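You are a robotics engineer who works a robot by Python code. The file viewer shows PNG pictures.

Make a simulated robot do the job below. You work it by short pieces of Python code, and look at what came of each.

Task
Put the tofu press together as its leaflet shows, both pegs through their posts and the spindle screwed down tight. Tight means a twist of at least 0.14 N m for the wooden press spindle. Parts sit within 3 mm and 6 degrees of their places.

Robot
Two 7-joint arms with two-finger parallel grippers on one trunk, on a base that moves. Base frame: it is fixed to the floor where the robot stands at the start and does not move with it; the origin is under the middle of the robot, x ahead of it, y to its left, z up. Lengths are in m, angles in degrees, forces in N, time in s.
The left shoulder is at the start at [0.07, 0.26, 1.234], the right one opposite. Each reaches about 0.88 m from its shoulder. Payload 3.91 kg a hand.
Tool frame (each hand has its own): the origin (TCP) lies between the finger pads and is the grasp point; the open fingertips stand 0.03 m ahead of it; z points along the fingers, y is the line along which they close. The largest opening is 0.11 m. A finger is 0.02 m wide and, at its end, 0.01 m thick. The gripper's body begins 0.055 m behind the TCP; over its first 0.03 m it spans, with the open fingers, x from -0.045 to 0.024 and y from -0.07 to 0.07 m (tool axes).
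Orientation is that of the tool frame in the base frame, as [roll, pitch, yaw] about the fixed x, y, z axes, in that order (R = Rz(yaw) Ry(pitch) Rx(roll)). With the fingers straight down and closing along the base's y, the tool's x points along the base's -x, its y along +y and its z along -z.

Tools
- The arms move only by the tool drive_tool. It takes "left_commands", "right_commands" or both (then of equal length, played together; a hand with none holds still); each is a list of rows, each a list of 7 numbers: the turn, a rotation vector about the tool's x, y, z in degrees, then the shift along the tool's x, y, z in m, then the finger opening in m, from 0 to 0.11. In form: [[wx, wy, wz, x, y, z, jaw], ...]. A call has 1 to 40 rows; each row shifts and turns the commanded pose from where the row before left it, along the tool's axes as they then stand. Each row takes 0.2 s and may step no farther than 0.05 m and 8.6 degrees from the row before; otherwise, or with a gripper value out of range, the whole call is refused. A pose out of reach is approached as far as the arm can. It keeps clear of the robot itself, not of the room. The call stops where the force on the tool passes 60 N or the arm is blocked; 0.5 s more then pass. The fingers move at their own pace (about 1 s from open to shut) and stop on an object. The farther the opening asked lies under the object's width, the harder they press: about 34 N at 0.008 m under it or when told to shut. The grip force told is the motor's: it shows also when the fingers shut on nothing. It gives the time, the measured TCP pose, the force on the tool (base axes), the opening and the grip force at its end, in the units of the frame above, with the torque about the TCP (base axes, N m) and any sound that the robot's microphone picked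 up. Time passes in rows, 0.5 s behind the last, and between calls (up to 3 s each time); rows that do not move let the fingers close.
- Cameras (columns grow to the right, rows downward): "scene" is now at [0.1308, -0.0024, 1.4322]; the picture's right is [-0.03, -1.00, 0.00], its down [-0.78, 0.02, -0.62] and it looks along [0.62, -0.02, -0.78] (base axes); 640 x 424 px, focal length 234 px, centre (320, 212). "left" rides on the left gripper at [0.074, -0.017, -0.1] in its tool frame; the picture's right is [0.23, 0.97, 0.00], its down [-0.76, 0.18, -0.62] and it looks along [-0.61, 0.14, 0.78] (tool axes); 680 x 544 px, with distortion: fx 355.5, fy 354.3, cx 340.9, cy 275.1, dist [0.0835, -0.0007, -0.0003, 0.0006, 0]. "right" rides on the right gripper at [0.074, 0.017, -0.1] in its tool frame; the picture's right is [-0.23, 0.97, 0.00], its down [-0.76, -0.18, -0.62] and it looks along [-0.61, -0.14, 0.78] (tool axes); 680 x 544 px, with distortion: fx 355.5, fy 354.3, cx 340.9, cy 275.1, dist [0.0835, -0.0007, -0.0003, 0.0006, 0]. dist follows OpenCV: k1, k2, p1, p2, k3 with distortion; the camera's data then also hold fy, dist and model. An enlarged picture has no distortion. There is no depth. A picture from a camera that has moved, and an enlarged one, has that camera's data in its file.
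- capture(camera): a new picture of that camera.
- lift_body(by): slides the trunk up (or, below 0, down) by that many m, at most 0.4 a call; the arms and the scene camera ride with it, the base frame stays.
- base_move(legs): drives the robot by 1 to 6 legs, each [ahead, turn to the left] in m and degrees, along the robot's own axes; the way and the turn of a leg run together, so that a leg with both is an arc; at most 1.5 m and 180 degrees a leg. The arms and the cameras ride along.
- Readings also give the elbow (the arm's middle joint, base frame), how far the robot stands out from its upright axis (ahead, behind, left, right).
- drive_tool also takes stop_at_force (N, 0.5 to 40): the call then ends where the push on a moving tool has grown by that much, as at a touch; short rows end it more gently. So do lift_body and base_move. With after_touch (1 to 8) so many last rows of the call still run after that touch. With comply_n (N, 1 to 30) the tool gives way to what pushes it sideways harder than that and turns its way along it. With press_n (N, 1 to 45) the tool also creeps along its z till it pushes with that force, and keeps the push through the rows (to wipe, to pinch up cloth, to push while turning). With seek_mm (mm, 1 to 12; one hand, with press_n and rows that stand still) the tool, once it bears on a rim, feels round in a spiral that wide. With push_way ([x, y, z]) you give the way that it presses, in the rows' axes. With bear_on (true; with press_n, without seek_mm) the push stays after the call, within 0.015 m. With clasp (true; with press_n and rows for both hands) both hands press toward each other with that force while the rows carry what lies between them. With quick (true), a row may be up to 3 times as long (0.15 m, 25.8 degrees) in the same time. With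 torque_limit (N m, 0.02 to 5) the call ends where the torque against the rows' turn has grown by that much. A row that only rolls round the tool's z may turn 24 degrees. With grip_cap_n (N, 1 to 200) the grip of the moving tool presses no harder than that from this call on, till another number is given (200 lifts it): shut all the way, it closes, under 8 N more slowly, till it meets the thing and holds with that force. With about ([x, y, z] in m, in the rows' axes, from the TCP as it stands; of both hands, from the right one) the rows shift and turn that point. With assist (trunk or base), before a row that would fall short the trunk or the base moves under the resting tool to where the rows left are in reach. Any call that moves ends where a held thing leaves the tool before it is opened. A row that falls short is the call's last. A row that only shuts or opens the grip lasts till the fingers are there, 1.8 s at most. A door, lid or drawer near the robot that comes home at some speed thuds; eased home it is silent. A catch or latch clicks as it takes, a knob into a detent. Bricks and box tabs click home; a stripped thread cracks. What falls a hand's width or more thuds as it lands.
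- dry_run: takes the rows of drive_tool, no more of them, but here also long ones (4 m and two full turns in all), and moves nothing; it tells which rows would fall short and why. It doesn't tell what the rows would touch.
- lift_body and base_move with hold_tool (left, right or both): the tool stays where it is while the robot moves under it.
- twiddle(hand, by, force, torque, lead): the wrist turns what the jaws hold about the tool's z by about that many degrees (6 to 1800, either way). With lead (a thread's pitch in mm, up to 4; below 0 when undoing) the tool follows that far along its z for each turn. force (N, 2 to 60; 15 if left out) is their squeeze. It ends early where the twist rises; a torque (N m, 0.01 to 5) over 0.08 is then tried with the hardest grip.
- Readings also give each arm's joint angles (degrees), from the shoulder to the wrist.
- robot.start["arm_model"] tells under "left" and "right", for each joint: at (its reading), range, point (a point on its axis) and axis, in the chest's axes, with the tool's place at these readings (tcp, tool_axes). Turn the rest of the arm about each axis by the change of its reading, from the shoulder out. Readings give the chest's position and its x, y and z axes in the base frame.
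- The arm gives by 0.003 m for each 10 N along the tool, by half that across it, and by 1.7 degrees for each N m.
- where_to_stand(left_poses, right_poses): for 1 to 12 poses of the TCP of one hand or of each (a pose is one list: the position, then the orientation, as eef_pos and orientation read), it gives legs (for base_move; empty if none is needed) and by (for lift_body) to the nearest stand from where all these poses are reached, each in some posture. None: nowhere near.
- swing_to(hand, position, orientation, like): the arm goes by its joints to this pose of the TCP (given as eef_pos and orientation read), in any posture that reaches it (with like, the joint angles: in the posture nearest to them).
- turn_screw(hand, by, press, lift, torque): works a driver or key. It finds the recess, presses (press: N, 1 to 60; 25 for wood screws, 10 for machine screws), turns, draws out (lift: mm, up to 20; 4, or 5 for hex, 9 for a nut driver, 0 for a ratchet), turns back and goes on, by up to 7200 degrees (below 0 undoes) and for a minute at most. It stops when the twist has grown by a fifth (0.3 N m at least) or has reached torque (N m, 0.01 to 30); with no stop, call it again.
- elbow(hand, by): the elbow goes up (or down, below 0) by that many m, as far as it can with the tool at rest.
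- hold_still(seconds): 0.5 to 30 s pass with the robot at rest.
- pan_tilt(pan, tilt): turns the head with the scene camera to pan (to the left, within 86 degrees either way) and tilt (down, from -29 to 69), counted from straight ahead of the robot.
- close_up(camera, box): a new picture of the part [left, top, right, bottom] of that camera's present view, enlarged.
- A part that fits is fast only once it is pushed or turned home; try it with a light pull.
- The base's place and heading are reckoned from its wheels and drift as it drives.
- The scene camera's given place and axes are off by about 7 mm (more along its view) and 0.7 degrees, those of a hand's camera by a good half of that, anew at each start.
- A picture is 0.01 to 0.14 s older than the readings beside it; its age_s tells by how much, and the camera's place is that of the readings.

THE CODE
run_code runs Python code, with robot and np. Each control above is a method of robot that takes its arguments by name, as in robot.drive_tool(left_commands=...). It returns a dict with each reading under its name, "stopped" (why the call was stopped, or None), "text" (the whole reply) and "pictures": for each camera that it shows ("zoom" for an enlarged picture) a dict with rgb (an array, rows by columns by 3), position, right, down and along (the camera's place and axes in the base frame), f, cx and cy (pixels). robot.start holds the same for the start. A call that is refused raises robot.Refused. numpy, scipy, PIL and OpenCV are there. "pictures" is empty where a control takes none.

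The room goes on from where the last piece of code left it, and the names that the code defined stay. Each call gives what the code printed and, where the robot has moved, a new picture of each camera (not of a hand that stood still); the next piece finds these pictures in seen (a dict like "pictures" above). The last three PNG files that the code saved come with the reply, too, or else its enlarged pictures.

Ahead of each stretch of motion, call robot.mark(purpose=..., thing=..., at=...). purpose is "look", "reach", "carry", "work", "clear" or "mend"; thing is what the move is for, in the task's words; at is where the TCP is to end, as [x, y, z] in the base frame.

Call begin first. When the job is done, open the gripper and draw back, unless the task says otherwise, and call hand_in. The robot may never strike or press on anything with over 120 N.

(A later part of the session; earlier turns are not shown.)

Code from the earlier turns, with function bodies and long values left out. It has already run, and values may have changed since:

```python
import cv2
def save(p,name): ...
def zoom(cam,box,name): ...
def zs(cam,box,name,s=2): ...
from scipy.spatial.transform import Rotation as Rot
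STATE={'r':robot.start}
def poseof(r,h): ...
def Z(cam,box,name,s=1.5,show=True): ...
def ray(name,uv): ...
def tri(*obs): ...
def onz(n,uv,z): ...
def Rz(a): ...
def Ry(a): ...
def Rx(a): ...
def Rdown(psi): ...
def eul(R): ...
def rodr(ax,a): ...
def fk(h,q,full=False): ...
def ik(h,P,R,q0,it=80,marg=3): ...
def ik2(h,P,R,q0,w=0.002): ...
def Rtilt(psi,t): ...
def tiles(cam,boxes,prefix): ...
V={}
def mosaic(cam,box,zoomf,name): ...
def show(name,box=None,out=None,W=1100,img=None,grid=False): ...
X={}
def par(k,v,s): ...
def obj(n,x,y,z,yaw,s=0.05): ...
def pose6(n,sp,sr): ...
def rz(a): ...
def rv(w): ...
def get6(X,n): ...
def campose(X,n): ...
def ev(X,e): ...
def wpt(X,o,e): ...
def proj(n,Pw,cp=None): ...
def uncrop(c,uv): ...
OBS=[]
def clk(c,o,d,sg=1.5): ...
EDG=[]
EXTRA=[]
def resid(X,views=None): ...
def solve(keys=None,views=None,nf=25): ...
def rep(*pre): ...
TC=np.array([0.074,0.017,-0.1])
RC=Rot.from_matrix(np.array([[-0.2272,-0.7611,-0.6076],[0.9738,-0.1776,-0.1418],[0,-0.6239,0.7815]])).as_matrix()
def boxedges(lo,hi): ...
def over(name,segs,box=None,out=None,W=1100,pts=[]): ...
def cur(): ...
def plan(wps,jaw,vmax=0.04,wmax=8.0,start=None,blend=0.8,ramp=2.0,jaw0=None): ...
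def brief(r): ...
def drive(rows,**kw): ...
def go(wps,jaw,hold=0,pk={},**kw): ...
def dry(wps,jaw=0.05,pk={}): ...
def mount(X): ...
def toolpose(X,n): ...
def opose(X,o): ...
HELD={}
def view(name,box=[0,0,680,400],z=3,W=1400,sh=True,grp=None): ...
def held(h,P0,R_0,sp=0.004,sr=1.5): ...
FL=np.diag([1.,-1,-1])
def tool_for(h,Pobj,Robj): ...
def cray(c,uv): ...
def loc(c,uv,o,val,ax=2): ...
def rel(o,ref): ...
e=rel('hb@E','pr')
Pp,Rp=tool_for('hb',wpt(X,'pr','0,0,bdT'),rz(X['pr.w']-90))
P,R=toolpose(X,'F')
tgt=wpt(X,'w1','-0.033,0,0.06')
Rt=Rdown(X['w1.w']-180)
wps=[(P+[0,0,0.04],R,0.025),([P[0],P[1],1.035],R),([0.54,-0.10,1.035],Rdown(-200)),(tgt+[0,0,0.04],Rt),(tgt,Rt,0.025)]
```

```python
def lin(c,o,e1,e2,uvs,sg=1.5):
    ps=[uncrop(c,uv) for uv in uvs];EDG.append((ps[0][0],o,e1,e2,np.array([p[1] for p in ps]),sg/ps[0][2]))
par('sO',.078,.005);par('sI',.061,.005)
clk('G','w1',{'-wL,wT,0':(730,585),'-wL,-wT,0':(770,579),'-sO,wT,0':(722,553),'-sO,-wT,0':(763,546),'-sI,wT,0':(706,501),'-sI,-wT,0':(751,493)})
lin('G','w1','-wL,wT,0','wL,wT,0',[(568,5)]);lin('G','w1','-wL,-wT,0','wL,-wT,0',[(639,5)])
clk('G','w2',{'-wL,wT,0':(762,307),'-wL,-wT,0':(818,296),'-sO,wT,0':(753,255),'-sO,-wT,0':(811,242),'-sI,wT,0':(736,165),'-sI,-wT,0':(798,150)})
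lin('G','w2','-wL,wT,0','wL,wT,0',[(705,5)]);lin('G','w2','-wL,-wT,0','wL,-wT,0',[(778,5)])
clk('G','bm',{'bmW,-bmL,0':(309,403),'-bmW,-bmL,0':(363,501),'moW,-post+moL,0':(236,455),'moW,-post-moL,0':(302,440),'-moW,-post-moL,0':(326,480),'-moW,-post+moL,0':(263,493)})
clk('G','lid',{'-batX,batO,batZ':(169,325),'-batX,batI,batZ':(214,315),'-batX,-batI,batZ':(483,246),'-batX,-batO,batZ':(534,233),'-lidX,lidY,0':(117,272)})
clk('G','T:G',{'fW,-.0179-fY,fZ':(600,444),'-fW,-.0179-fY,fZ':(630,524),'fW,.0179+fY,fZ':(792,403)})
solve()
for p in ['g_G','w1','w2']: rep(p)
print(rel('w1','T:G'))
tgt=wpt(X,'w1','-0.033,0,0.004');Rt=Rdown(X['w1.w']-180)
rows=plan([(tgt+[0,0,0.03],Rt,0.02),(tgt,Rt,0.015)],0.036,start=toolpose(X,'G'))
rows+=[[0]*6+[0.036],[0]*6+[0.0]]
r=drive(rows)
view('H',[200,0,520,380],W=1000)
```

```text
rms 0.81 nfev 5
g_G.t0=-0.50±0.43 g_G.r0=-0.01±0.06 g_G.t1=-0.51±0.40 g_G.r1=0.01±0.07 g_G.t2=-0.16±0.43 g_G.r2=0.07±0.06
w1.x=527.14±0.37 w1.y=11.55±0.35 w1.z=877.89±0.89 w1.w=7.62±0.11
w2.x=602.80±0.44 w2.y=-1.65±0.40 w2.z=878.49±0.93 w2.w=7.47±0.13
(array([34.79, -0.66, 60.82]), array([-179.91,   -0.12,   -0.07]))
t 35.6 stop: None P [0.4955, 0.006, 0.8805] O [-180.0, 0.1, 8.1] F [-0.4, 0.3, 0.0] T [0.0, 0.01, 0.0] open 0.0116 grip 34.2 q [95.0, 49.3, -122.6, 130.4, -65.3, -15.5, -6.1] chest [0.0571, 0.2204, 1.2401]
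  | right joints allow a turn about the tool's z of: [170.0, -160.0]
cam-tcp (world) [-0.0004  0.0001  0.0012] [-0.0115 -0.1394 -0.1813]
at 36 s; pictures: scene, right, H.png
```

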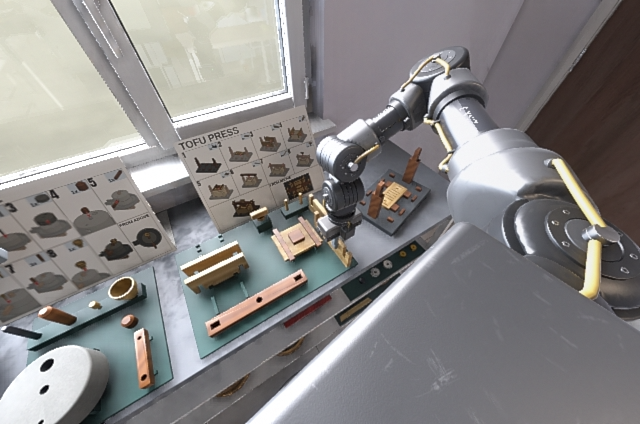

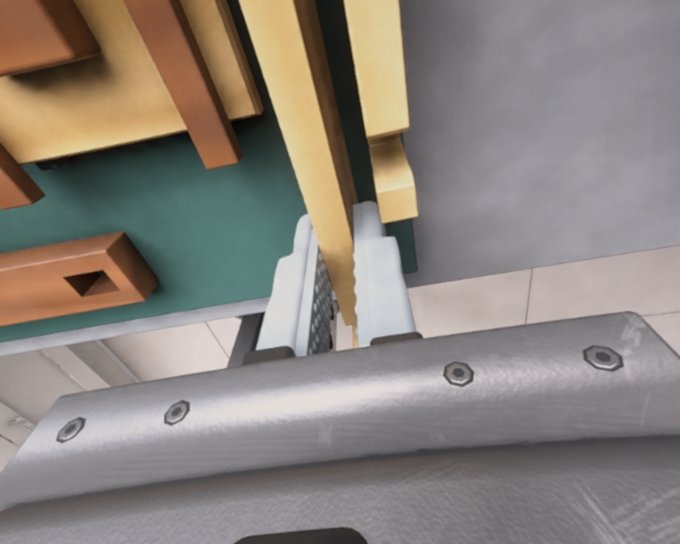

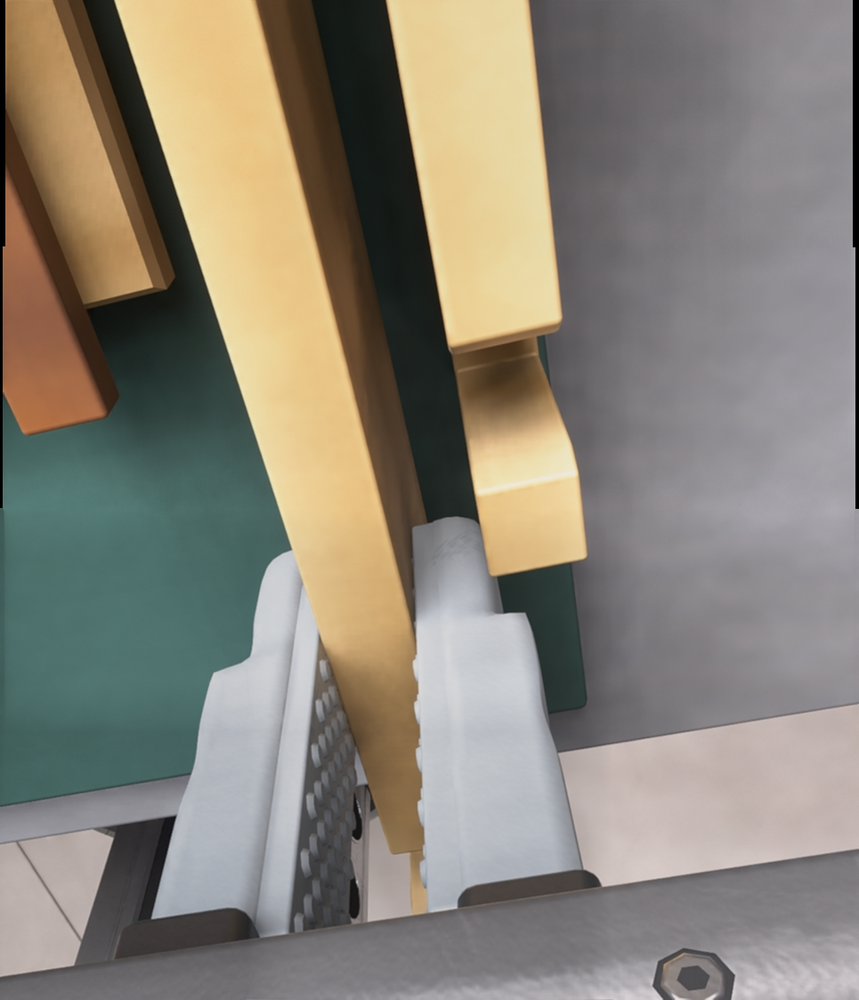

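```python
clk('H','w2',{'-wL,wT,0':(491,576),'-wL,-wT,0':(587,558),'-sO,wT,0':(476,494),'-sO,-wT,0':(578,474),'-sI,wT,0':(448,348),'-sI,-wT,0':(562,322)})
lin('H','w2','-wL,wT,0','wL,wT,0',[(387,5)]);lin('H','w2','-wL,-wT,0','wL,-wT,0',[(529,5)])
clk('H','lid',{'-batX,-batI,batZ':(22,434),'-batX,-batO,batZ':(108,416)})
held('h1',[0.033,0,0.003],FL,0.003,0.5)
clk('H','h1@H',{'-sI,wT,0':(391,854)})
lin('H','h1@H','-wL,wT,0','wL,wT,0',[(116,5),(291,550)]);lin('H','h1@H','-wL,-wT,0','wL,-wT,0',[(257,5),(405,600)]);lin('H','h1@H','-wL,-wT,-wH','wL,-wT,-wH',[(312,5),(426,520)])
def tie(h,n,o,sg):
    def f(X):
        P,R=opose(X,h+'@'+n);Pr,Rr=opose(X,o);return np.r_[Rr.T@(P-Pr),Rot.from_matrix(Rr.T@R).as_rotvec(degrees=True)]/sg
    EXTRA.append(f)
tie('h1','H','w1',np.array([.0003,.002,.0003,.5,.1,1]))
def keysof(*pre): return [k for k in X if k.startswith(pre)]
solve(keysof('g_H','h1','w2'));rep('h1','g_H')
XW=(X['ocI']+X['icO'])/2
Pp,Rp=tool_for('h1',wpt(X,'pr',f'{XW},0,wH'),rz(X['pr.w']-90));print(Pp,eul(Rp))
P,R=toolpose(X,'H')
wps=[(P+[0,0,0.05],R,0.025),(P+[0,0,0.12],R),([0.54,-0.04,1.065],Rdown(-195)),([Pp[0],Pp[1],1.065],Rp),(Pp+[0,0,0.07],Rp),(Pp+[0,0,0.02],Rp,0.02)]
if 'every row' in dry(wps,0.0,dict(start=(P,R))):
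    robot.mark(purpose='carry',thing='first long wall',at=[float(t) for t in Pp])
    r=go(wps,0.0,pk=dict(start=(P,R)))
    view('I',[150,0,680,380],W=1300)
    def sview(name,box=[340,135,446,241],W=1000):
        v=mosaic('scene',box,6,name);v['grp']=name;pose6('g_'+name,0.0007,0.07);show(name,W=W)
    sview('SI')
```

```text
rms 0.8 nfev 5
g_H.t0=-0.28±0.20 g_H.r0=0.02±0.07 g_H.t1=0.61±0.17 g_H.r1=0.01±0.07 g_H.t2=-0.65±0.30 g_H.r2=-0.02±0.06 h1.t0=-0.62±0.30 h1.r0=-0.03±0.15 h1.t1=0.20±0.10 h1.r1=-0.02±0.11 h1.t2=-0.09±0.33 h1.r2=0.25±0.11
[ 0.6463 -0.2151  0.8972] [-179.9711   -0.0245  -66.7501]
21 every row is in reach
21 rows; target [ 0.6463 -0.2151  0.9172] [-179.97   -0.02  -66.75]
t 40.4 stop: None P [0.6471, -0.2161, 0.9173] O [-179.9, 0.1, -67.1] F [0.3, 0.1, -0.3] T [0.01, -0.01, -0.03] open 0.0115 grip 33.5 q [105.7, 67.9, -125.3, 87.9, -69.3, 6.6, 11.6] chest [0.0566, 0.2184, 1.2349]
  | right joints allow a turn about the tool's z of: [160.0, -180.0]
cam-tcp (world) [0.0005 0.0022 0.0021] [-0.0893  0.0264  0.0042]
at 40 s; pictures: scene, right, I.png, SI.png
```

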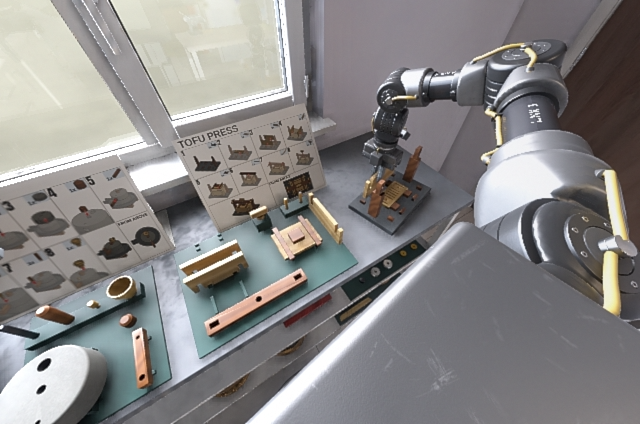

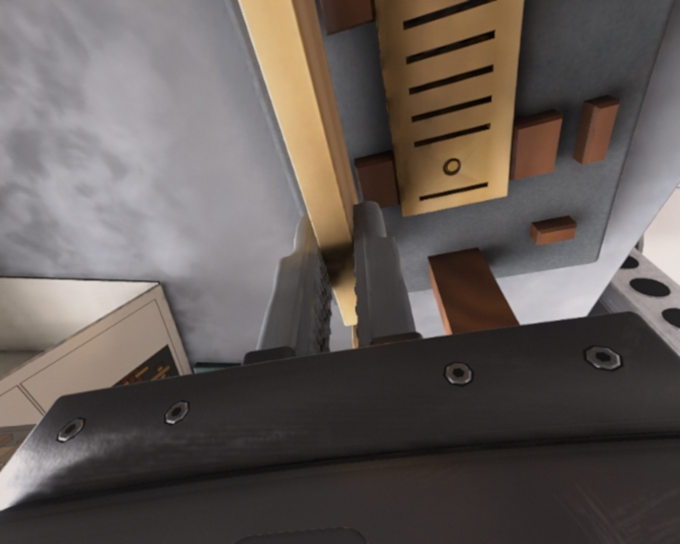

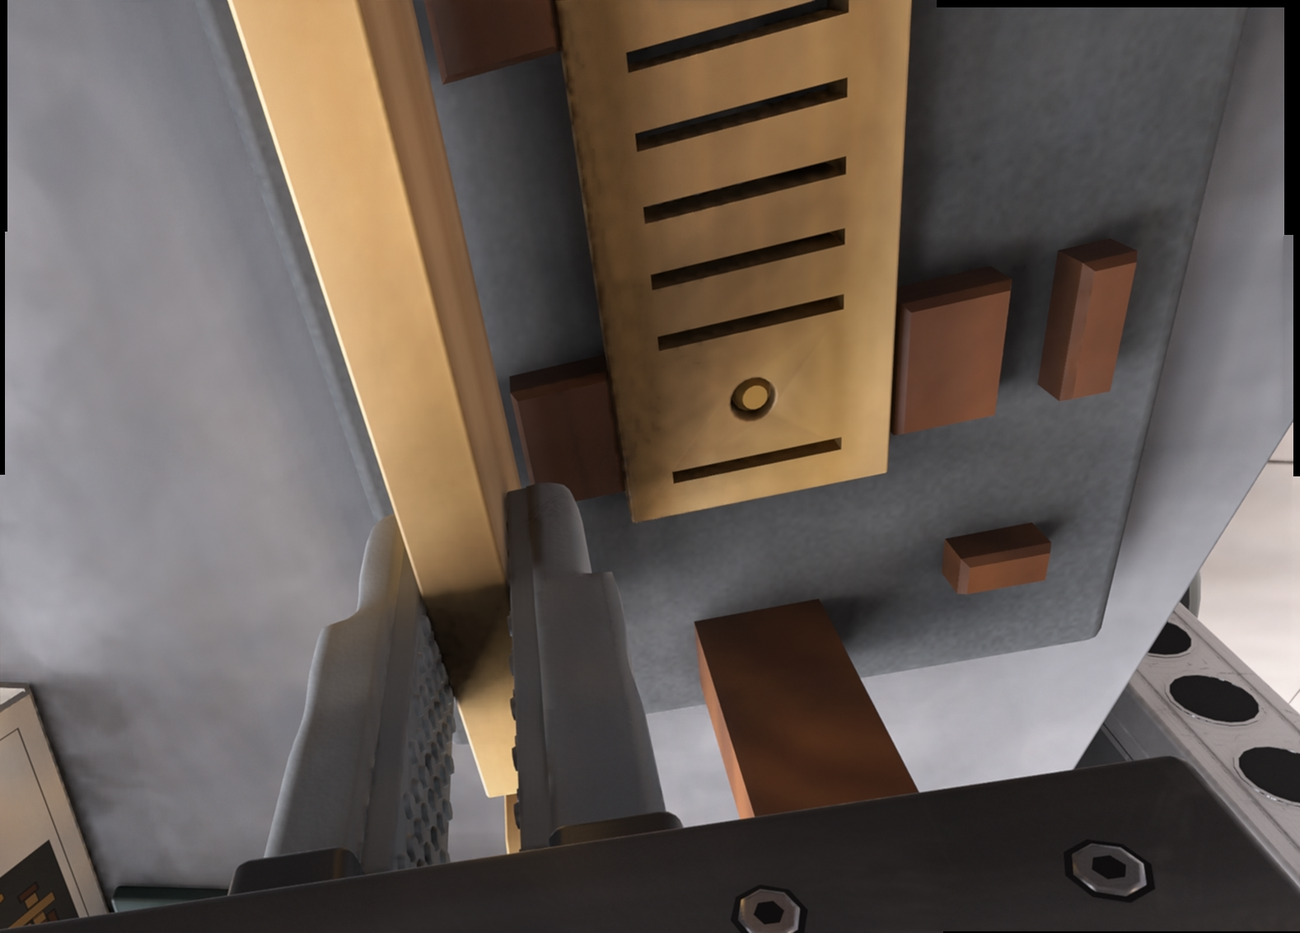

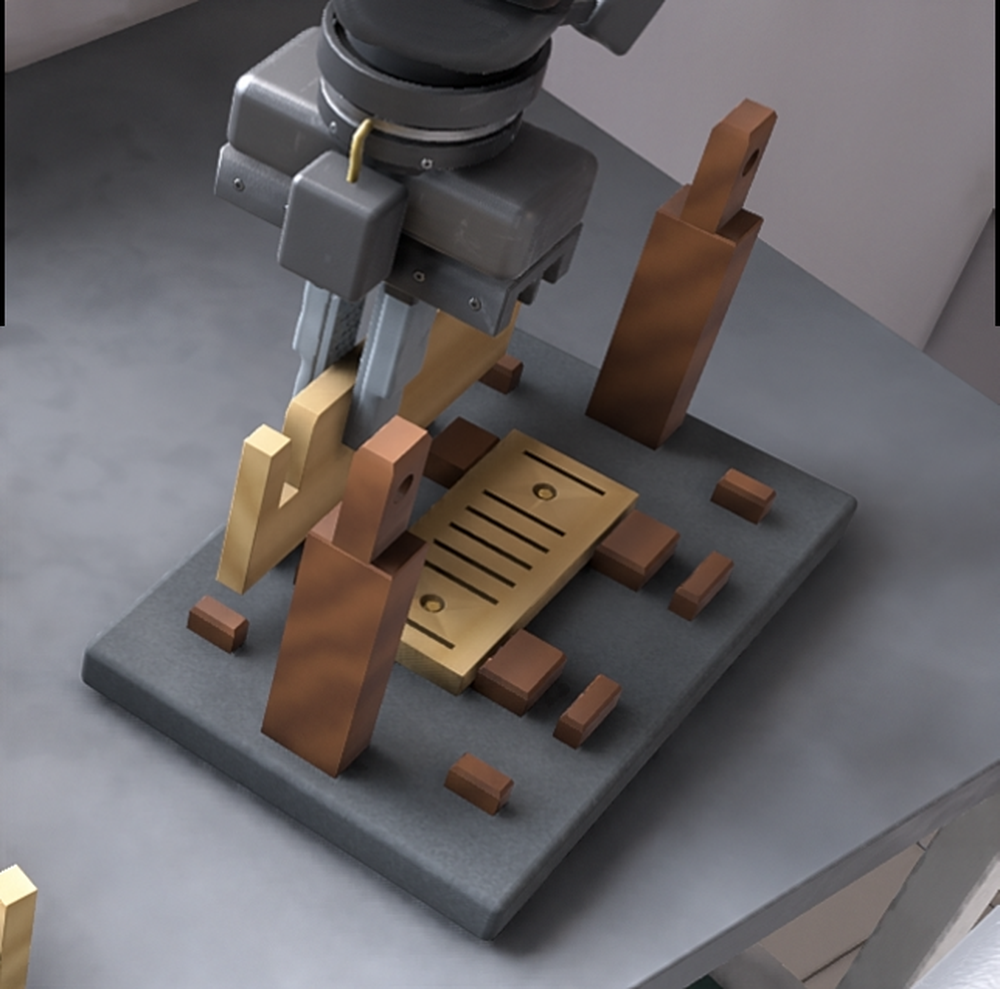

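```python
def transfer(src,dst,o,o2=None,hw=14,rs=10,th=0.93):
    A=V[src]['rgb'];B=V[dst]['rgb'];k=0
    for n,oo,e,p,s in list(OBS):
        if n!=src or oo!=o: continue
        q=p+proj(dst,wpt(X,o2 or o,e))-proj(src,wpt(X,o,e))
        if min(q)<hw or q[0]>B.shape[1]-hw or q[1]>B.shape[0]-hw: continue
        a=cv2.getRectSubPix(A,(2*hw+1,)*2,tuple(map(float,p-.5)));b=cv2.getRectSubPix(B,(2*(hw+rs)+1,)*2,tuple(map(float,q-.5)))
        m=cv2.matchTemplate(b,a,cv2.TM_CCOEFF_NORMED);y,x=np.unravel_index(m.argmax(),m.shape)
        if m.max()<th or min(x,y)==0 or max(x,y)==2*rs: continue
        sub=lambda l,c,r:(l-r)/(2*(l-2*c+r))
        OBS.append((dst,o2 or o,e,q+[x-rs+sub(*m[y,x-1:x+2]),y-rs+sub(*m[y-1:y+2,x])],s*1.3));k+=1
    print('transferred',k)
transfer('Sp','SI','pr')
clk('SI','h1@I',{'-wL,wT,0':(245,442),'-wL,-wT,0':(273,457),'-wL,wT,-wH':(216,578),'-wL,-wT,-wH':(241,593),'-sO,wT,0':(264,425),'-sO,-wT,0':(291,439)})
clk('I','pr',{'icO-cc,-cyI,cH':(445,83),'icO-cc,cyI,cH':(514,399),'icO,cyI,0':(510,376),'-icI-cc,cyI,cH':(905,313),'-icO+cc,cyI,cH':(1009,290),'-icO+cc,cyO,cH':(995,416),'-icI-cc,cyO,cH':(899,435),'-icO,cyI,0':(990,268),'-ocI,cyI,0':(1058,251),'-ocO,cyI,0':(1110,239),'-ocO+cc,cyI,cH':(1135,260),'-ocO+cc,cyO,cH':(1110,391),'-ocI,cyO,0':(1039,383),'0,pin,pinH':(754,397),'poX,post-poY,0':(695,622),'-poX,post-poY,0':(819,600),'-exI,ecI,0':(945,539),'-exO,ecI,0':(1033,523)})
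clk('I','h1@I',{'-sI,wT,0':(487,797)})
lin('I','h1@I','-wL,wT,0','wL,wT,0',[(230,5),(394,515)]);lin('I','h1@I','-wL,-wT,-wH','wL,-wT,-wH',[(414,5),(520,485)])
solve(keysof('g_I','g_SI','h1'));rep('h1','g_I')
print(rel('h1@I','pr'),XW)
```

```text
transferred 27
rms 0.81 nfev 5
h1.t0=-0.86±0.20 h1.r0=-0.06±0.11 h1.t1=0.12±0.07 h1.r1=0.01±0.09 h1.t2=0.09±0.20 h1.r2=0.23±0.08 g_I.t0=-1.20±0.24 g_I.r0=-0.02±0.06 g_I.t1=-0.38±0.23 g_I.r1=-0.02±0.06 g_I.t2=-1.24±0.25 g_I.r2=-0.03±0.05
(array([56.35,  0.71, 89.6 ]), array([ -0.01,  -0.01, -90.35])) 0.05601590235543056
at 40 s; pictures: none, as the robot has not moved
```

```python
Pp,Rp=tool_for('h1',wpt(X,'pr',f'{XW},0,wH'),rz(X['pr.w']-90))
r=go([(Pp+[0,0,0.016],Rp,0.004),(Pp+[0,0,-0.003],Rp,0.003)],0.0,pk=dict(start=toolpose(X,'I')),stop_at_force=6)
sview('SJ')
```

```text
10 rows; target [ 0.6463 -0.2153  0.8944] [-179.94    0.01  -66.77]
t 43.0 stop: stopped in row 10 (right hand): the force on the tool changed by as much as was asked; the commanded pose now lies on the row's line, as far along as the tool got P [0.6468, -0.218, 0.8975] O [-180.0, 0.1, -66.7] F [-0.1, -0.5, 1.6] T [0.03, 0.02, -0.02] open 0.0115 grip 34.4 q [102.5, 67.5, -125.4, 86.7, -66.4, 6.1, 10.7] chest [0.0564, 0.2185, 1.2349]
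  | right joints allow a turn about the tool's z of: [160.0, -180.0]
  | stopped in row 10 (right hand): the force on the tool changed by as much as was asked; the commanded pose now lies on the row's line, as far along as the tool got
at 43 s; pictures: scene, right, SJ.png
```

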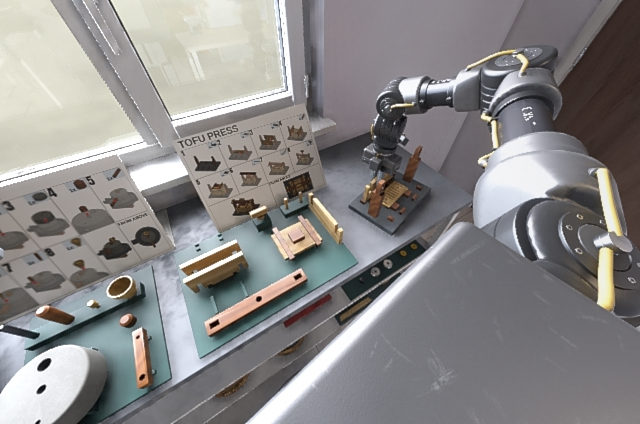

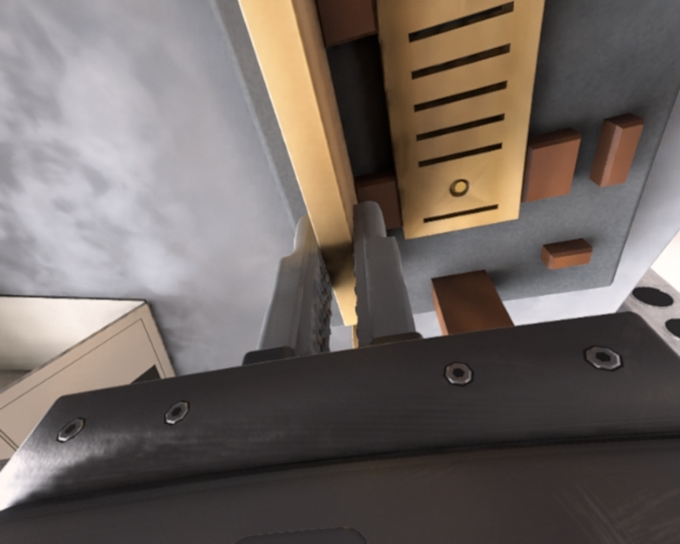

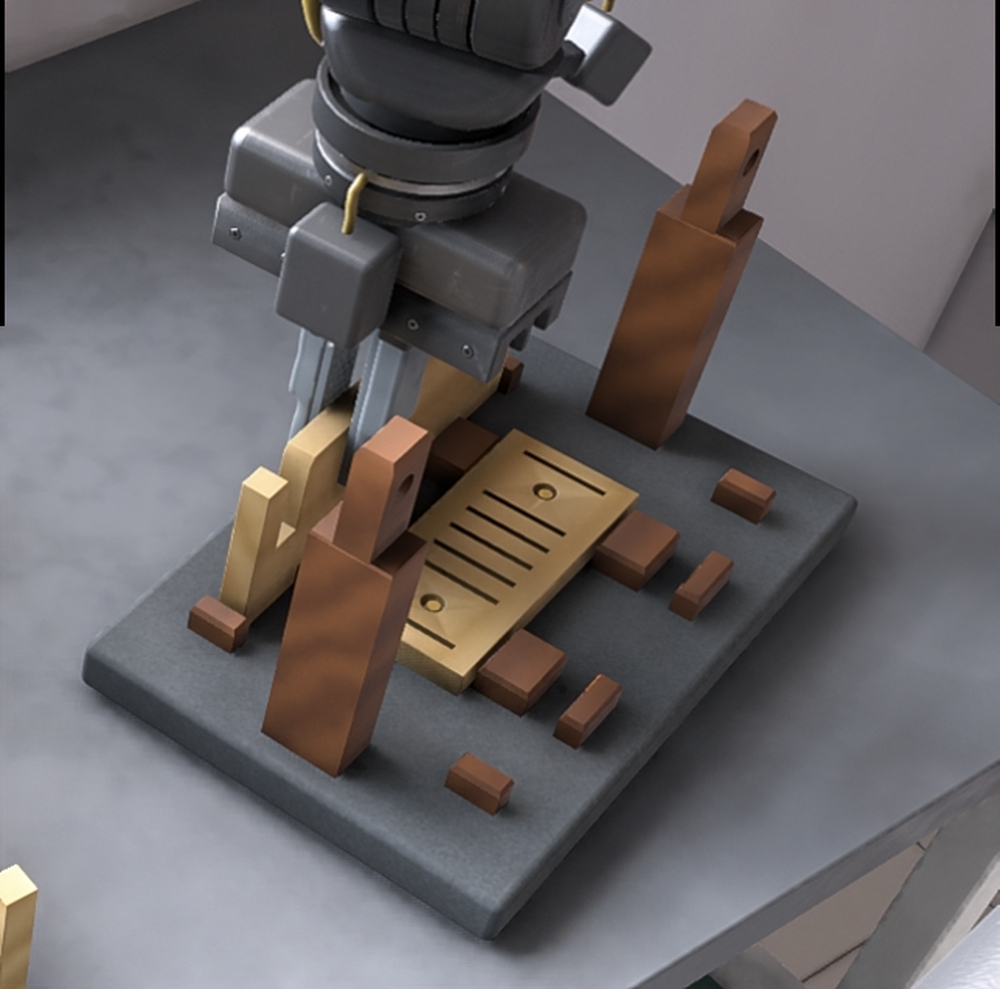

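```python
BIAS=np.array([-0.0013,0.0012,0.0007])
def here(): P,R=cur();return P+BIAS,R
P,R=here()
tgt=wpt(X,'w2','-0.012,0,0.06');Rt=Rdown(X['w2.w']-180)
robot.mark(purpose='clear',thing='first long wall',at=[float(t) for t in P+[0,0,0.12]])
drive([[0]*6+[0.036]])
wps=[(P+[0,0,0.04],R,0.025),([P[0],P[1],1.03],R),([0.60,-0.08,1.03],Rdown(-195)),(tgt+[0,0,0.03],Rt),(tgt,Rt,0.025)]
robot.mark(purpose='reach',thing='second long wall',at=[float(t) for t in tgt-[0,0,0.056]])
r=go(wps,0.036,pk=dict(start=(P,R)))
view('K')
```

```text
t 43.8 stop: None P [0.6464, -0.2173, 0.8978] O [-180.0, 0.1, -66.7] F [0.0, 0.2, -0.9] T [0.01, -0.01, 0.01] open 0.0363 grip 0.1 q [102.5, 67.7, -125.3, 87.0, -66.4, 6.0, 10.8] chest [0.0566, 0.2185, 1.2349]
  | right joints allow a turn about the tool's z of: [160.0, -180.0]
17 rows; target [ 0.5909 -0.0032  0.9385] [180.     0.     7.47]
t 47.6 stop: None P [0.5936, -0.0055, 0.9349] O [-179.9, 0.1, 7.5] F [-0.2, 0.8, -1.1] T [-0.03, 0.01, -0.04] open 0.0363 grip 0.2 q [107.8, 48.6, -125.7, 114.8, -65.2, 1.8, -19.4] chest [0.0565, 0.2186, 1.2348]
  | right joints allow a turn about the tool's z of: [190.0, -150.0]
cam-tcp (world) [-0.0016  0.0027  0.0007] [-0.1071 -0.0392 -0.0904]
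at 48 s; pictures: scene, right, K.png
```

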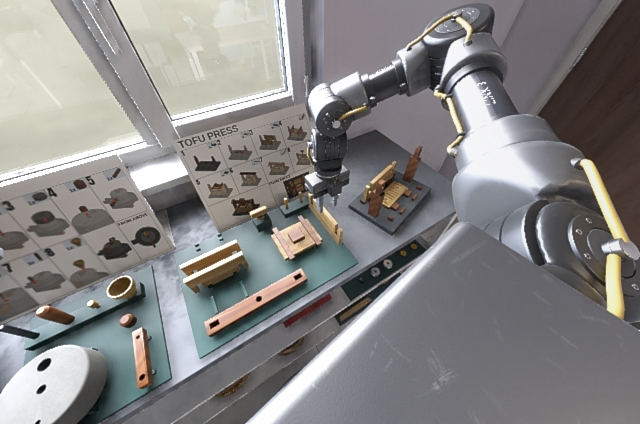

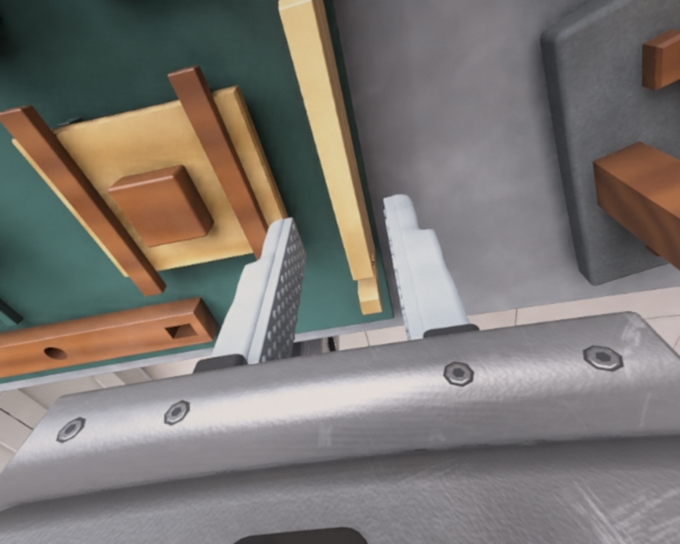

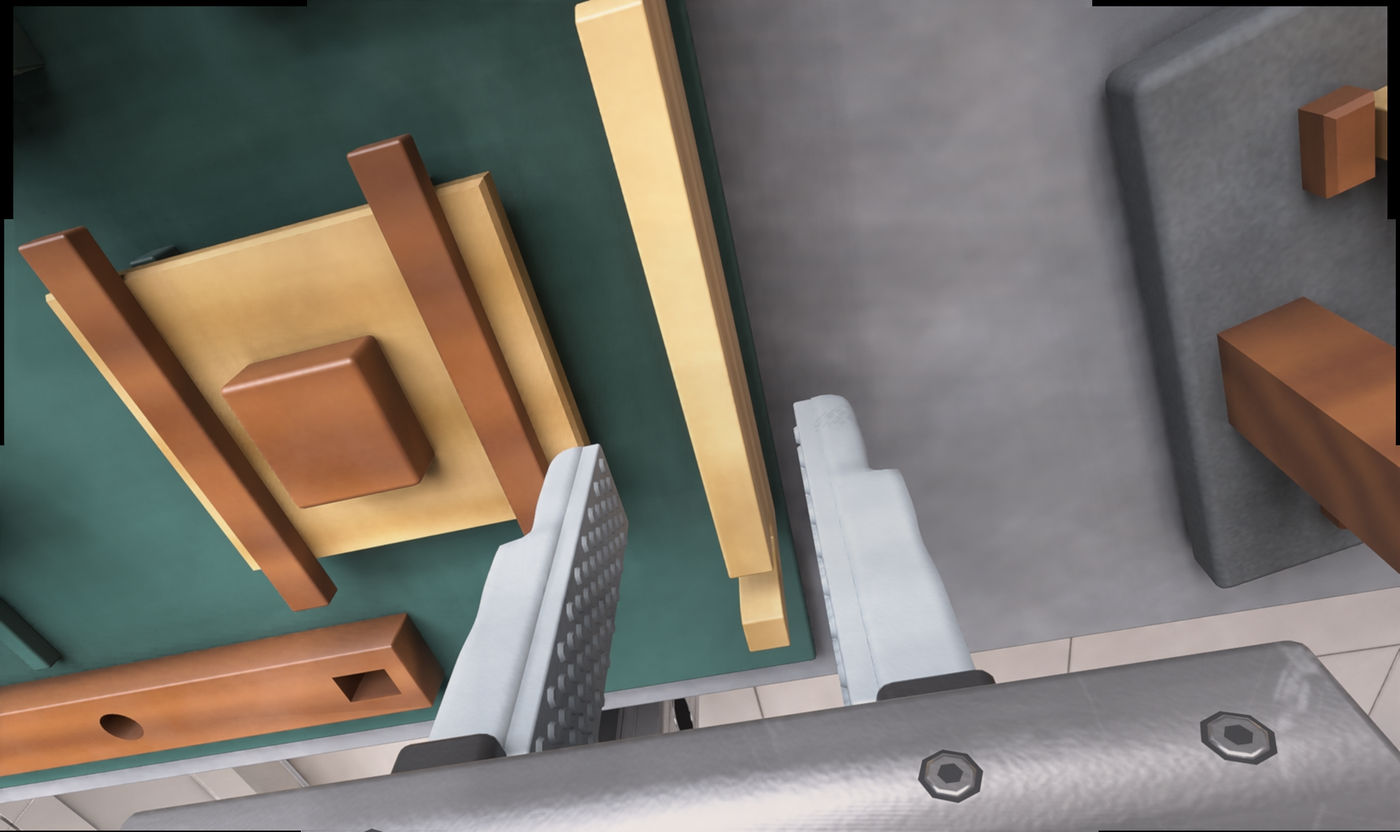

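```python
clk('K','w2',{'-wL,wT,0':(749,651),'-wL,-wT,0':(787,646),'-sO,wT,0':(742,624),'-sO,-wT,0':(780,619),'-sI,wT,0':(729,579),'-sI,-wT,0':(771,572),'sI,wT,0':(576,24),'sI,-wT,0':(642,7)})
clk('K','lid',{'-batX,batO,batZ':(292,611),'-batX,batI,batZ':(328,605),'batX,batO,batZ':(19,249),'batX,batI,batZ':(66,236),'batX,-batI,batZ':(347,157),'batX,-batO,batZ':(402,141),'-lidX,lidY,0':(253,571),'lidX,lidY,0':(45,299),'lidX,-lidY,0':(482,179)})
clk('K','bm',{'0,0,0':(122,727),'moW,-post+moL,0':(331,677),'moW,-post-moL,0':(385,668),'-moW,-post-moL,0':(401,693),'-moW,-post+moL,0':(350,701)})
clk('K','pr',{'poX,post+poY,0':(1217,335),'poX,post-poY,0':(1304,297),'-poX,post+poY,0':(1229,423),'exO,ecO,0':(1298,110),'exI,ecO,0':(1303,188)})
solve(keysof('g_K','w2','lid'));rep('g_K','w2','lid')
print(rel('w2','T:K'))
tgt=wpt(X,'w2','-0.012,0,0.004');Rt=Rdown(X['w2.w']-180)
rows=plan([(tgt+[0,0,0.03],Rt,0.02),(tgt,Rt,0.015)],0.036,start=toolpose(X,'K'))
rows+=[[0]*6+[0.036],[0]*6+[0.0]]
r=drive(rows)
view('L',[0,0,450,380],W=1100)
```

```text
rms 0.82 nfev 5
lid.x=577.44±0.07 lid.y=105.31±0.07 lid.z=832.17±0.12 lid.w=7.37±0.06 w2.x=602.75±0.08 w2.y=-1.64±0.08 w2.z=878.33±0.17 w2.w=7.46±0.06 lidX=47.84±0.17 lidY=62.91±0.18 g_K.t0=-0.08±0.21 g_K.r0=0.05±0.04 g_K.t1=-0.14±0.22 g_K.r1=0.02±0.06 g_K.t2=0.44±0.19 g_K.r2=0.10±0.03
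(array([10.87,  0.21, 57.59]), array([179.96,   0.08,   0.05]))
t 49.8 stop: None P [0.5918, -0.0041, 0.8838] O [179.9, -0.3, 7.5] F [-0.2, -0.8, 0.2] T [-0.01, 0.0, 0.0] open 0.0108 grip 33.6 q [98.4, 48.4, -122.9, 111.5, -63.3, -4.5, -21.8] chest [0.0566, 0.2185, 1.2354]
  | right joints allow a turn about the tool's z of: [190.0, -150.0]
cam-tcp (world) [-0.0009  0.0009  0.0013] [-0.1685 -0.0048 -0.0358]
at 50 s; pictures: scene, right, L.png
```

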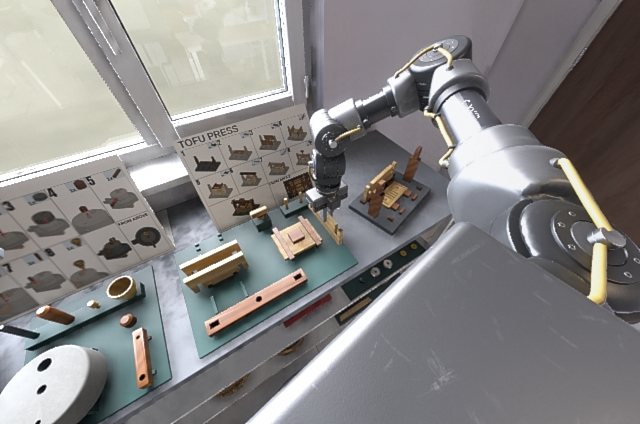

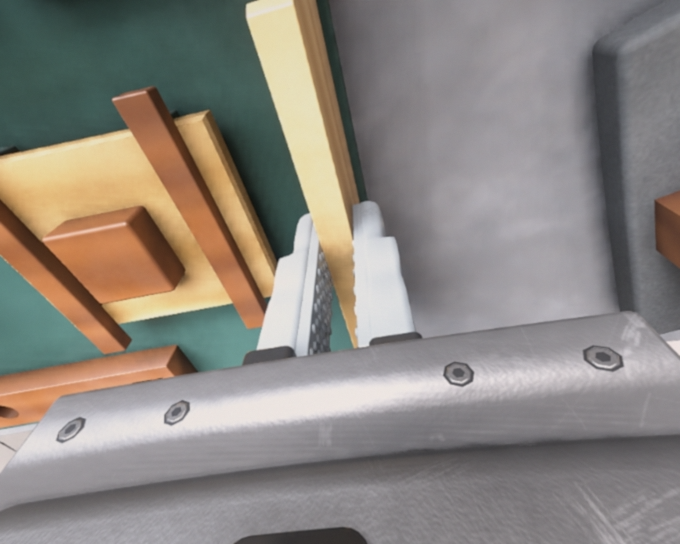

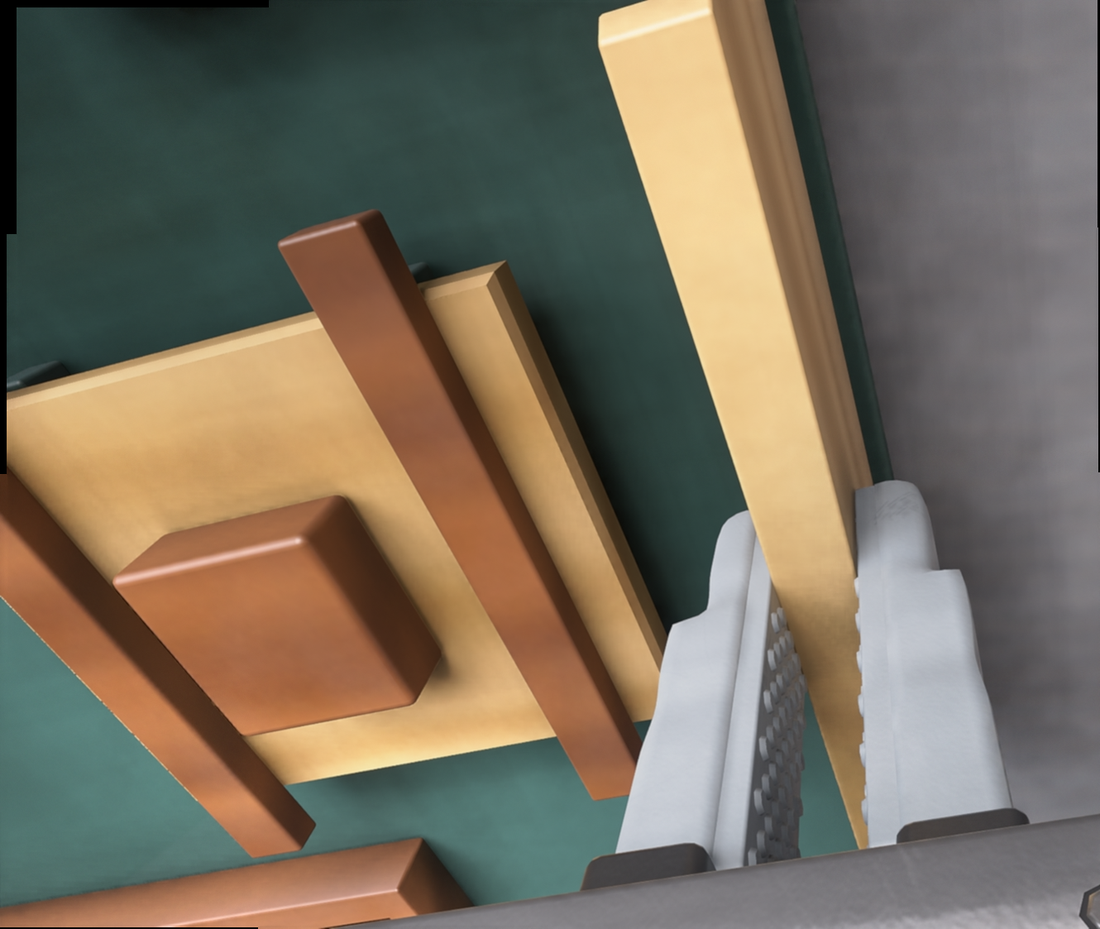

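```python
clk('L','lid',{'-batX,batO,batZ':(254,858),'-batX,batI,batZ':(302,850),'batX,-batI,batZ':(278,246),'batX,-batO,batZ':(358,222),'-batX,-batI,batZ':(594,800),'lidX,-lidY,0':(487,284)})
held('h2',[0.012,0,0.006],FL,0.003,0.5)
clk('L','h2@L',{'sI,wT,0':(599,47),'sI,-wT,0':(712,17)},2.5)
lin('L','h2@L','-wL,wT,0','wL,wT,0',[(599,47),(749,510),(857,846)]);lin('L','h2@L','-wL,-wT,0','wL,-wT,0',[(712,17),(851,555)]);lin('L','h2@L','-wL,-wT,-wH','wL,-wT,-wH',[(765,5),(871,483)])
tie('h2','L','w2',np.array([.0003,.002,.0003,.5,.1,1]))
solve(keysof('g_L','h2'));rep('h2','g_L')
Pp,Rp=tool_for('h2',wpt(X,'pr',f'{-XW},0,wH'),rz(X['pr.w']-90));print(Pp,eul(Rp))
P,R=toolpose(X,'L')
wps=[(P+[-0.002,0,0.05],R,0.025),(P+[-0.01,0,0.11],R),([0.565,-0.06,1.07],Rdown(-195)),([Pp[0],Pp[1],1.07],Rp),(Pp+[0,0,0.07],Rp),(Pp+[0,0,0.02],Rp,0.02)]
if 'every row' in dry(wps,0.0,dict(start=(P,R))):
    robot.mark(purpose='carry',thing='second long wall',at=[float(t) for t in Pp])
    r=go(wps,0.0,pk=dict(start=(P,R)))
    view('M',[0,0,530,380],W=1300)
    sview('SM')
```

```text
rms 0.81 nfev 6
g_L.t0=-0.10±0.20 g_L.r0=0.01±0.06 g_L.t1=0.52±0.26 g_L.r1=0.00±0.06 g_L.t2=-0.54±0.35 g_L.r2=-0.03±0.05 h2.t0=-0.21±0.13 h2.r0=-0.31±0.16 h2.t1=-0.11±0.13 h2.r1=-0.26±0.11 h2.t2=0.16±0.42 h2.r2=-0.00±0.11
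[ 0.551  -0.2779  0.9004] [-179.6932   -0.264   -67.0071]
20 right hand would fall short: row 11, 12, 13, 14 (row 11: joint 3, 5 at its end (1 is at the shoulder); short by 0.008 m and 2.0 degrees; another posture of the arm reaches the last pose; with assist the robot looks for a place from which the rows are in reach)
at 50 s; pictures: scene
```

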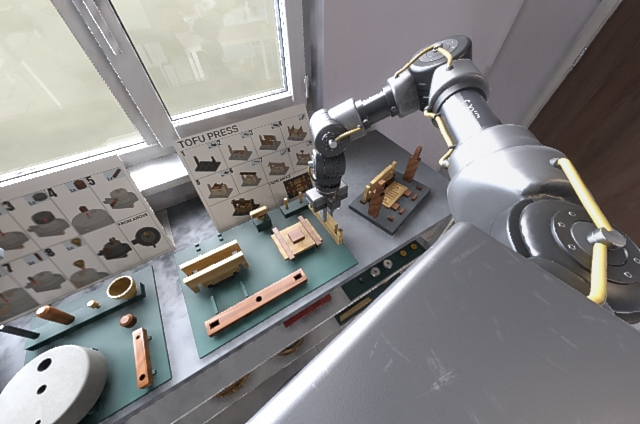

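```python
robot.mark(purpose='carry',thing='second long wall',at=[float(t) for t in Pp])
r=robot.lift_body(by=0.07);STATE['r']=r;brief(r)
P,R=here()
wps=[(P+[-0.005,0,0.05],R),([0.565,-0.06,1.07],Rdown(-195)),([Pp[0],Pp[1],1.065],Rp),(Pp+[0,0,0.07],Rp),(Pp+[0,0,0.02],Rp,0.02)]
if 'every row' in dry(wps,0.0,dict(start=(P,R))):
    r=go(wps,0.0,pk=dict(start=(P,R)))
    view('M',[0,0,530,380],W=1300)
    sview('SM',[335,148,441,254])
```

```text
t 51.3 stop: None P [0.5907, -0.0037, 0.9532] O [179.8, -0.3, 7.5] F [-0.1, 0.5, -0.7] T [-0.02, 0.01, 0.02] open 0.0107 grip 33.5 q [98.7, 48.5, -123.1, 111.8, -63.3, -4.4, -21.6] chest [0.0561, 0.2187, 1.3042]
18 right hand would fall short: row 11, 12 (row 11: joint 3, 5 at its end (1 is at the shoulder); short by 0.017 m and 4.0 degrees; another posture of the arm reaches the last pose; with assist the robot looks for a place from which the rows are in reach)
at 51 s; pictures: scene, right, left
```

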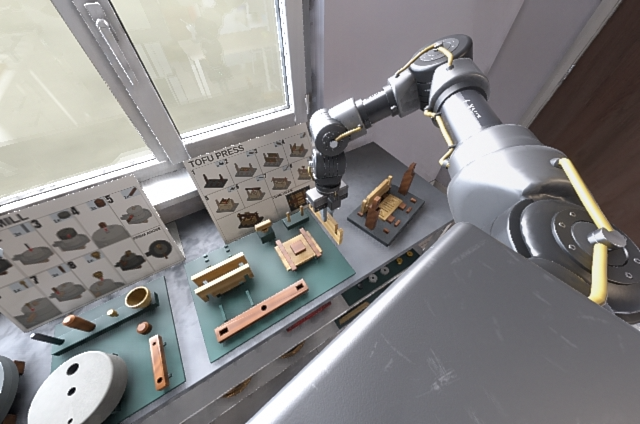

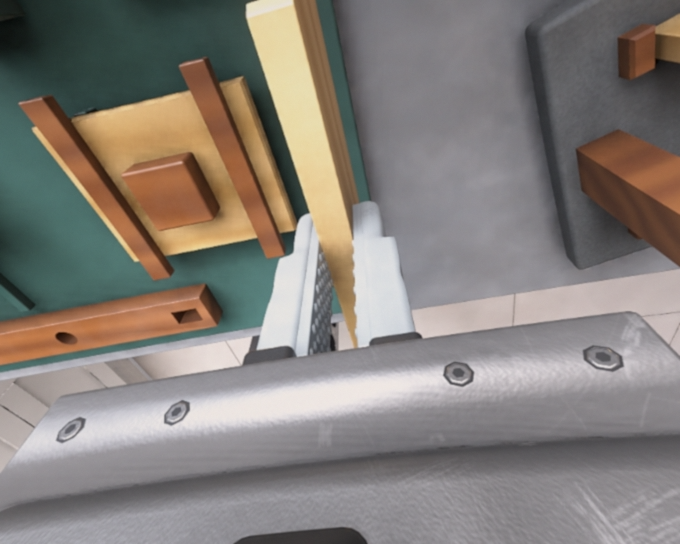

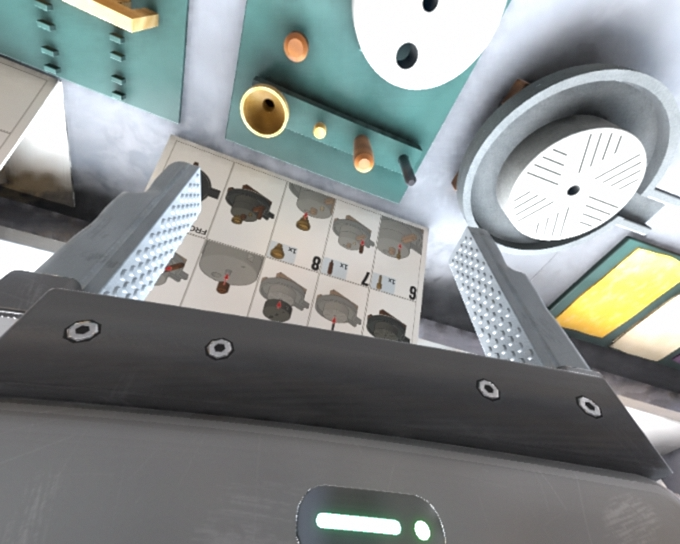

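```python
def tochest(P,R):
    r=STATE['r'];C=np.array(r['chest position']);A=np.array(r['chest axes']).T
    return A.T@(np.array(P)-C),A.T@R
def family(P,R,n=14):
    Pc,Rc=tochest(P,R);out=[];rng=np.random.default_rng(0)
    for k in range(n):
        q,e=ik('right',Pc,Rc,np.array([90,60,-100,110,-50,0,0])+rng.normal(size=7)*[40,25,30,10,25,20,40],marg=0)
        if e<2e-4: out.append(np.round(q))
    return np.array(sorted(out,key=lambda q:q[5]))
print(family([Pp[0],Pp[1],1.065],Rp))
for name,w in {'out':[(P+[0,0,0.05],R),([0.60,-0.07,1.062],Rdown(-195)),([0.60,-0.25,1.062],Rp),([Pp[0],Pp[1],1.0],Rp,0.03),(Pp+[0,0,0.02],Rp,0.02)],
 'slow':[(P+[0,0,0.05],R),([0.58,-0.06,1.06],Rdown(-195)),([0.575,-0.265,1.06],Rp,0.03),([Pp[0],Pp[1],1.0],Rp,0.025),(Pp+[0,0,0.02],Rp,0.02)]}.items():
    print(name);dry(w,0.0,dict(start=(P,R)))
```

```text
[[-12.  99.   7. 105. -82.   7.   9.]
 [-12.  99.   6. 105. -81.   7.   9.]
 [-12. 100.   6. 105. -81.   7.   9.]
 [-12. 100.   6. 105. -81.   7.   9.]
 [-13.  99.   7. 105. -82.   7.   9.]
 [-13.  99.   8. 105. -82.   7.   9.]
 [-13.  99.   8. 105. -83.   7.   9.]]
out
20 every row is in reach
slow
20 every row is in reach
at 51 s; pictures: scene
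```

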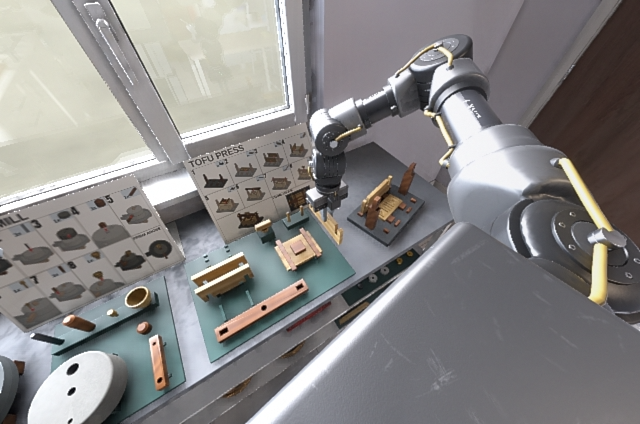

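```python
def boxpts(lo,hi,d=0.004):
    g=[np.linspace(lo[i],hi[i],max(2,int((hi[i]-lo[i])/d)+1)) for i in range(3)];G=np.stack(np.meshgrid(*g,indexing='ij'),-1)
    m=np.zeros(G.shape[:3],bool);m[[0,-1]]=1;m[:,[0,-1]]=1;m[:,:,[0,-1]]=1;return G[m]
def cylpts(r,z0,z1): return np.array([[r*np.cos(a),r*np.sin(a),z] for a in np.linspace(0,6.28,40) for z in np.linspace(z0,z1,12)])
def handpts(jaw):
    h=jaw/2;d={'body':boxpts([-.024,-.062,-.105],[.024,.062,-.055]),'box':boxpts([-.045,-.02,-.105],[-.024,.02,-.055]),'cam':boxpts([-.015,-.015,-.022],[.015,.015,.002])@RC.T+TC,'wrist':cylpts(.045,-.2,-.105)}
    f=np.vstack([boxpts([-.01,h,.007],[.01,h+.011,.03],.002),boxpts([-.011,h,-.045],[.011,h+.014,.007],.002),boxpts([-.014,h,-.06],[.014,h+.016,-.042])]);d['fing']=np.vstack([f,f*[1,-1,1]]);return d
ENV={'base':('pr','-.09,-.135,-.02','.09,.135,0'),'postL':('pr','-poX,post-poY,0','poX,post+poY,poH'),'postR':('pr','-poX,-post-poY,0','poX,-post+poY,poH'),'tenL':('pr','-teX,post-poY,0','teX,post+poY,teH'),'tenR':('pr','-teX,-post-poY,0','teX,-post+poY,teH'),'wF':('pr','.05,-wL,0','.062,wL,wH'),'leaf':('mat','.165,-.33,0','.25,.10,.30')}
def clear(rows,start,part=None,thr=0.02):
    P,R=start;P=np.array(P);best={}
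    for i,row in enumerate(rows):
        pts=handpts(row[6] if part is None else part[3])
        if part is not None:
            t,Rh=get6(X,part[0]);P0,R_0=HELD[part[0]];pts['part']=boxpts(ev(X,part[1]),ev(X,part[2]),.003)@(Rh@R_0).T+P0+t
        for s in (0.33,0.66,1):
            Pi=P+R@np.array(row[3:6])*s;Ri=R@rv(np.radians(row[:3])*s)
            for k,(o,lo,hi) in ENV.items():
                Po,Ro=opose(X,o);lo=ev(X,lo);hi=ev(X,hi)
                for kk,p in pts.items():
                    l=(p@Ri.T+Pi-Po)@Ro;q=np.maximum(lo-l,l-hi);d=(np.linalg.norm(np.maximum(q,0),axis=1)+np.minimum(q.max(1),0)).min()
                    if d<best.get((k,kk),(thr,))[0]: best[(k,kk)]=(d,i+1)
        P,R=Pi,Ri
    print({k:(round(float(v[0])*1000,1),v[1]) for k,v in best.items()});return best
wps=[(P+[0,0,0.06],R),([0.595,-0.05,1.065],Rdown(-190)),([0.59,-0.262,1.065],Rp),([Pp[0],Pp[1],1.0],Rp,0.025),(Pp+[0,0,0.02],Rp,0.02)]
b=clear(plan(wps,0,start=(P,R)),(P,R),('h2','-wL,-wT,-wH','wL,wT,0',0.0115))
if min(v[0] for v in b.values())>0.012 and 'every row' in dry(wps,0.0,dict(start=(P,R))):
    r=go(wps,0.0,pk=dict(start=(P,R)))
    view('M',[0,0,530,380],W=1300)
    SB=[335,150,441,256];sview('SM',SB)
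```

```text
{('tenL', 'part'): (15.6, 13), ('tenR', 'part'): (18.3, 13)}
20 every row is in reach
20 rows; target [ 0.551  -0.2779  0.9204] [-179.69   -0.26  -67.01]
t 55.5 stop: None P [0.5547, -0.2774, 0.9217] O [-179.8, -0.1, -66.9] F [-0.1, 1.0, -1.8] T [0.0, 0.05, 0.03] open 0.0107 grip 34.6 q [96.9, 83.1, -124.2, 96.6, -62.5, -2.3, 4.7] chest [0.0571, 0.2199, 1.3038]
  | right joints allow a turn about the tool's z of: [160.0, -170.0]
cam-tcp (world) [-0.0021  0.0013 -0.0013] [ 0.0531 -0.0777 -0.0261]
at 56 s; pictures: scene, right, M.png, SM.png
```

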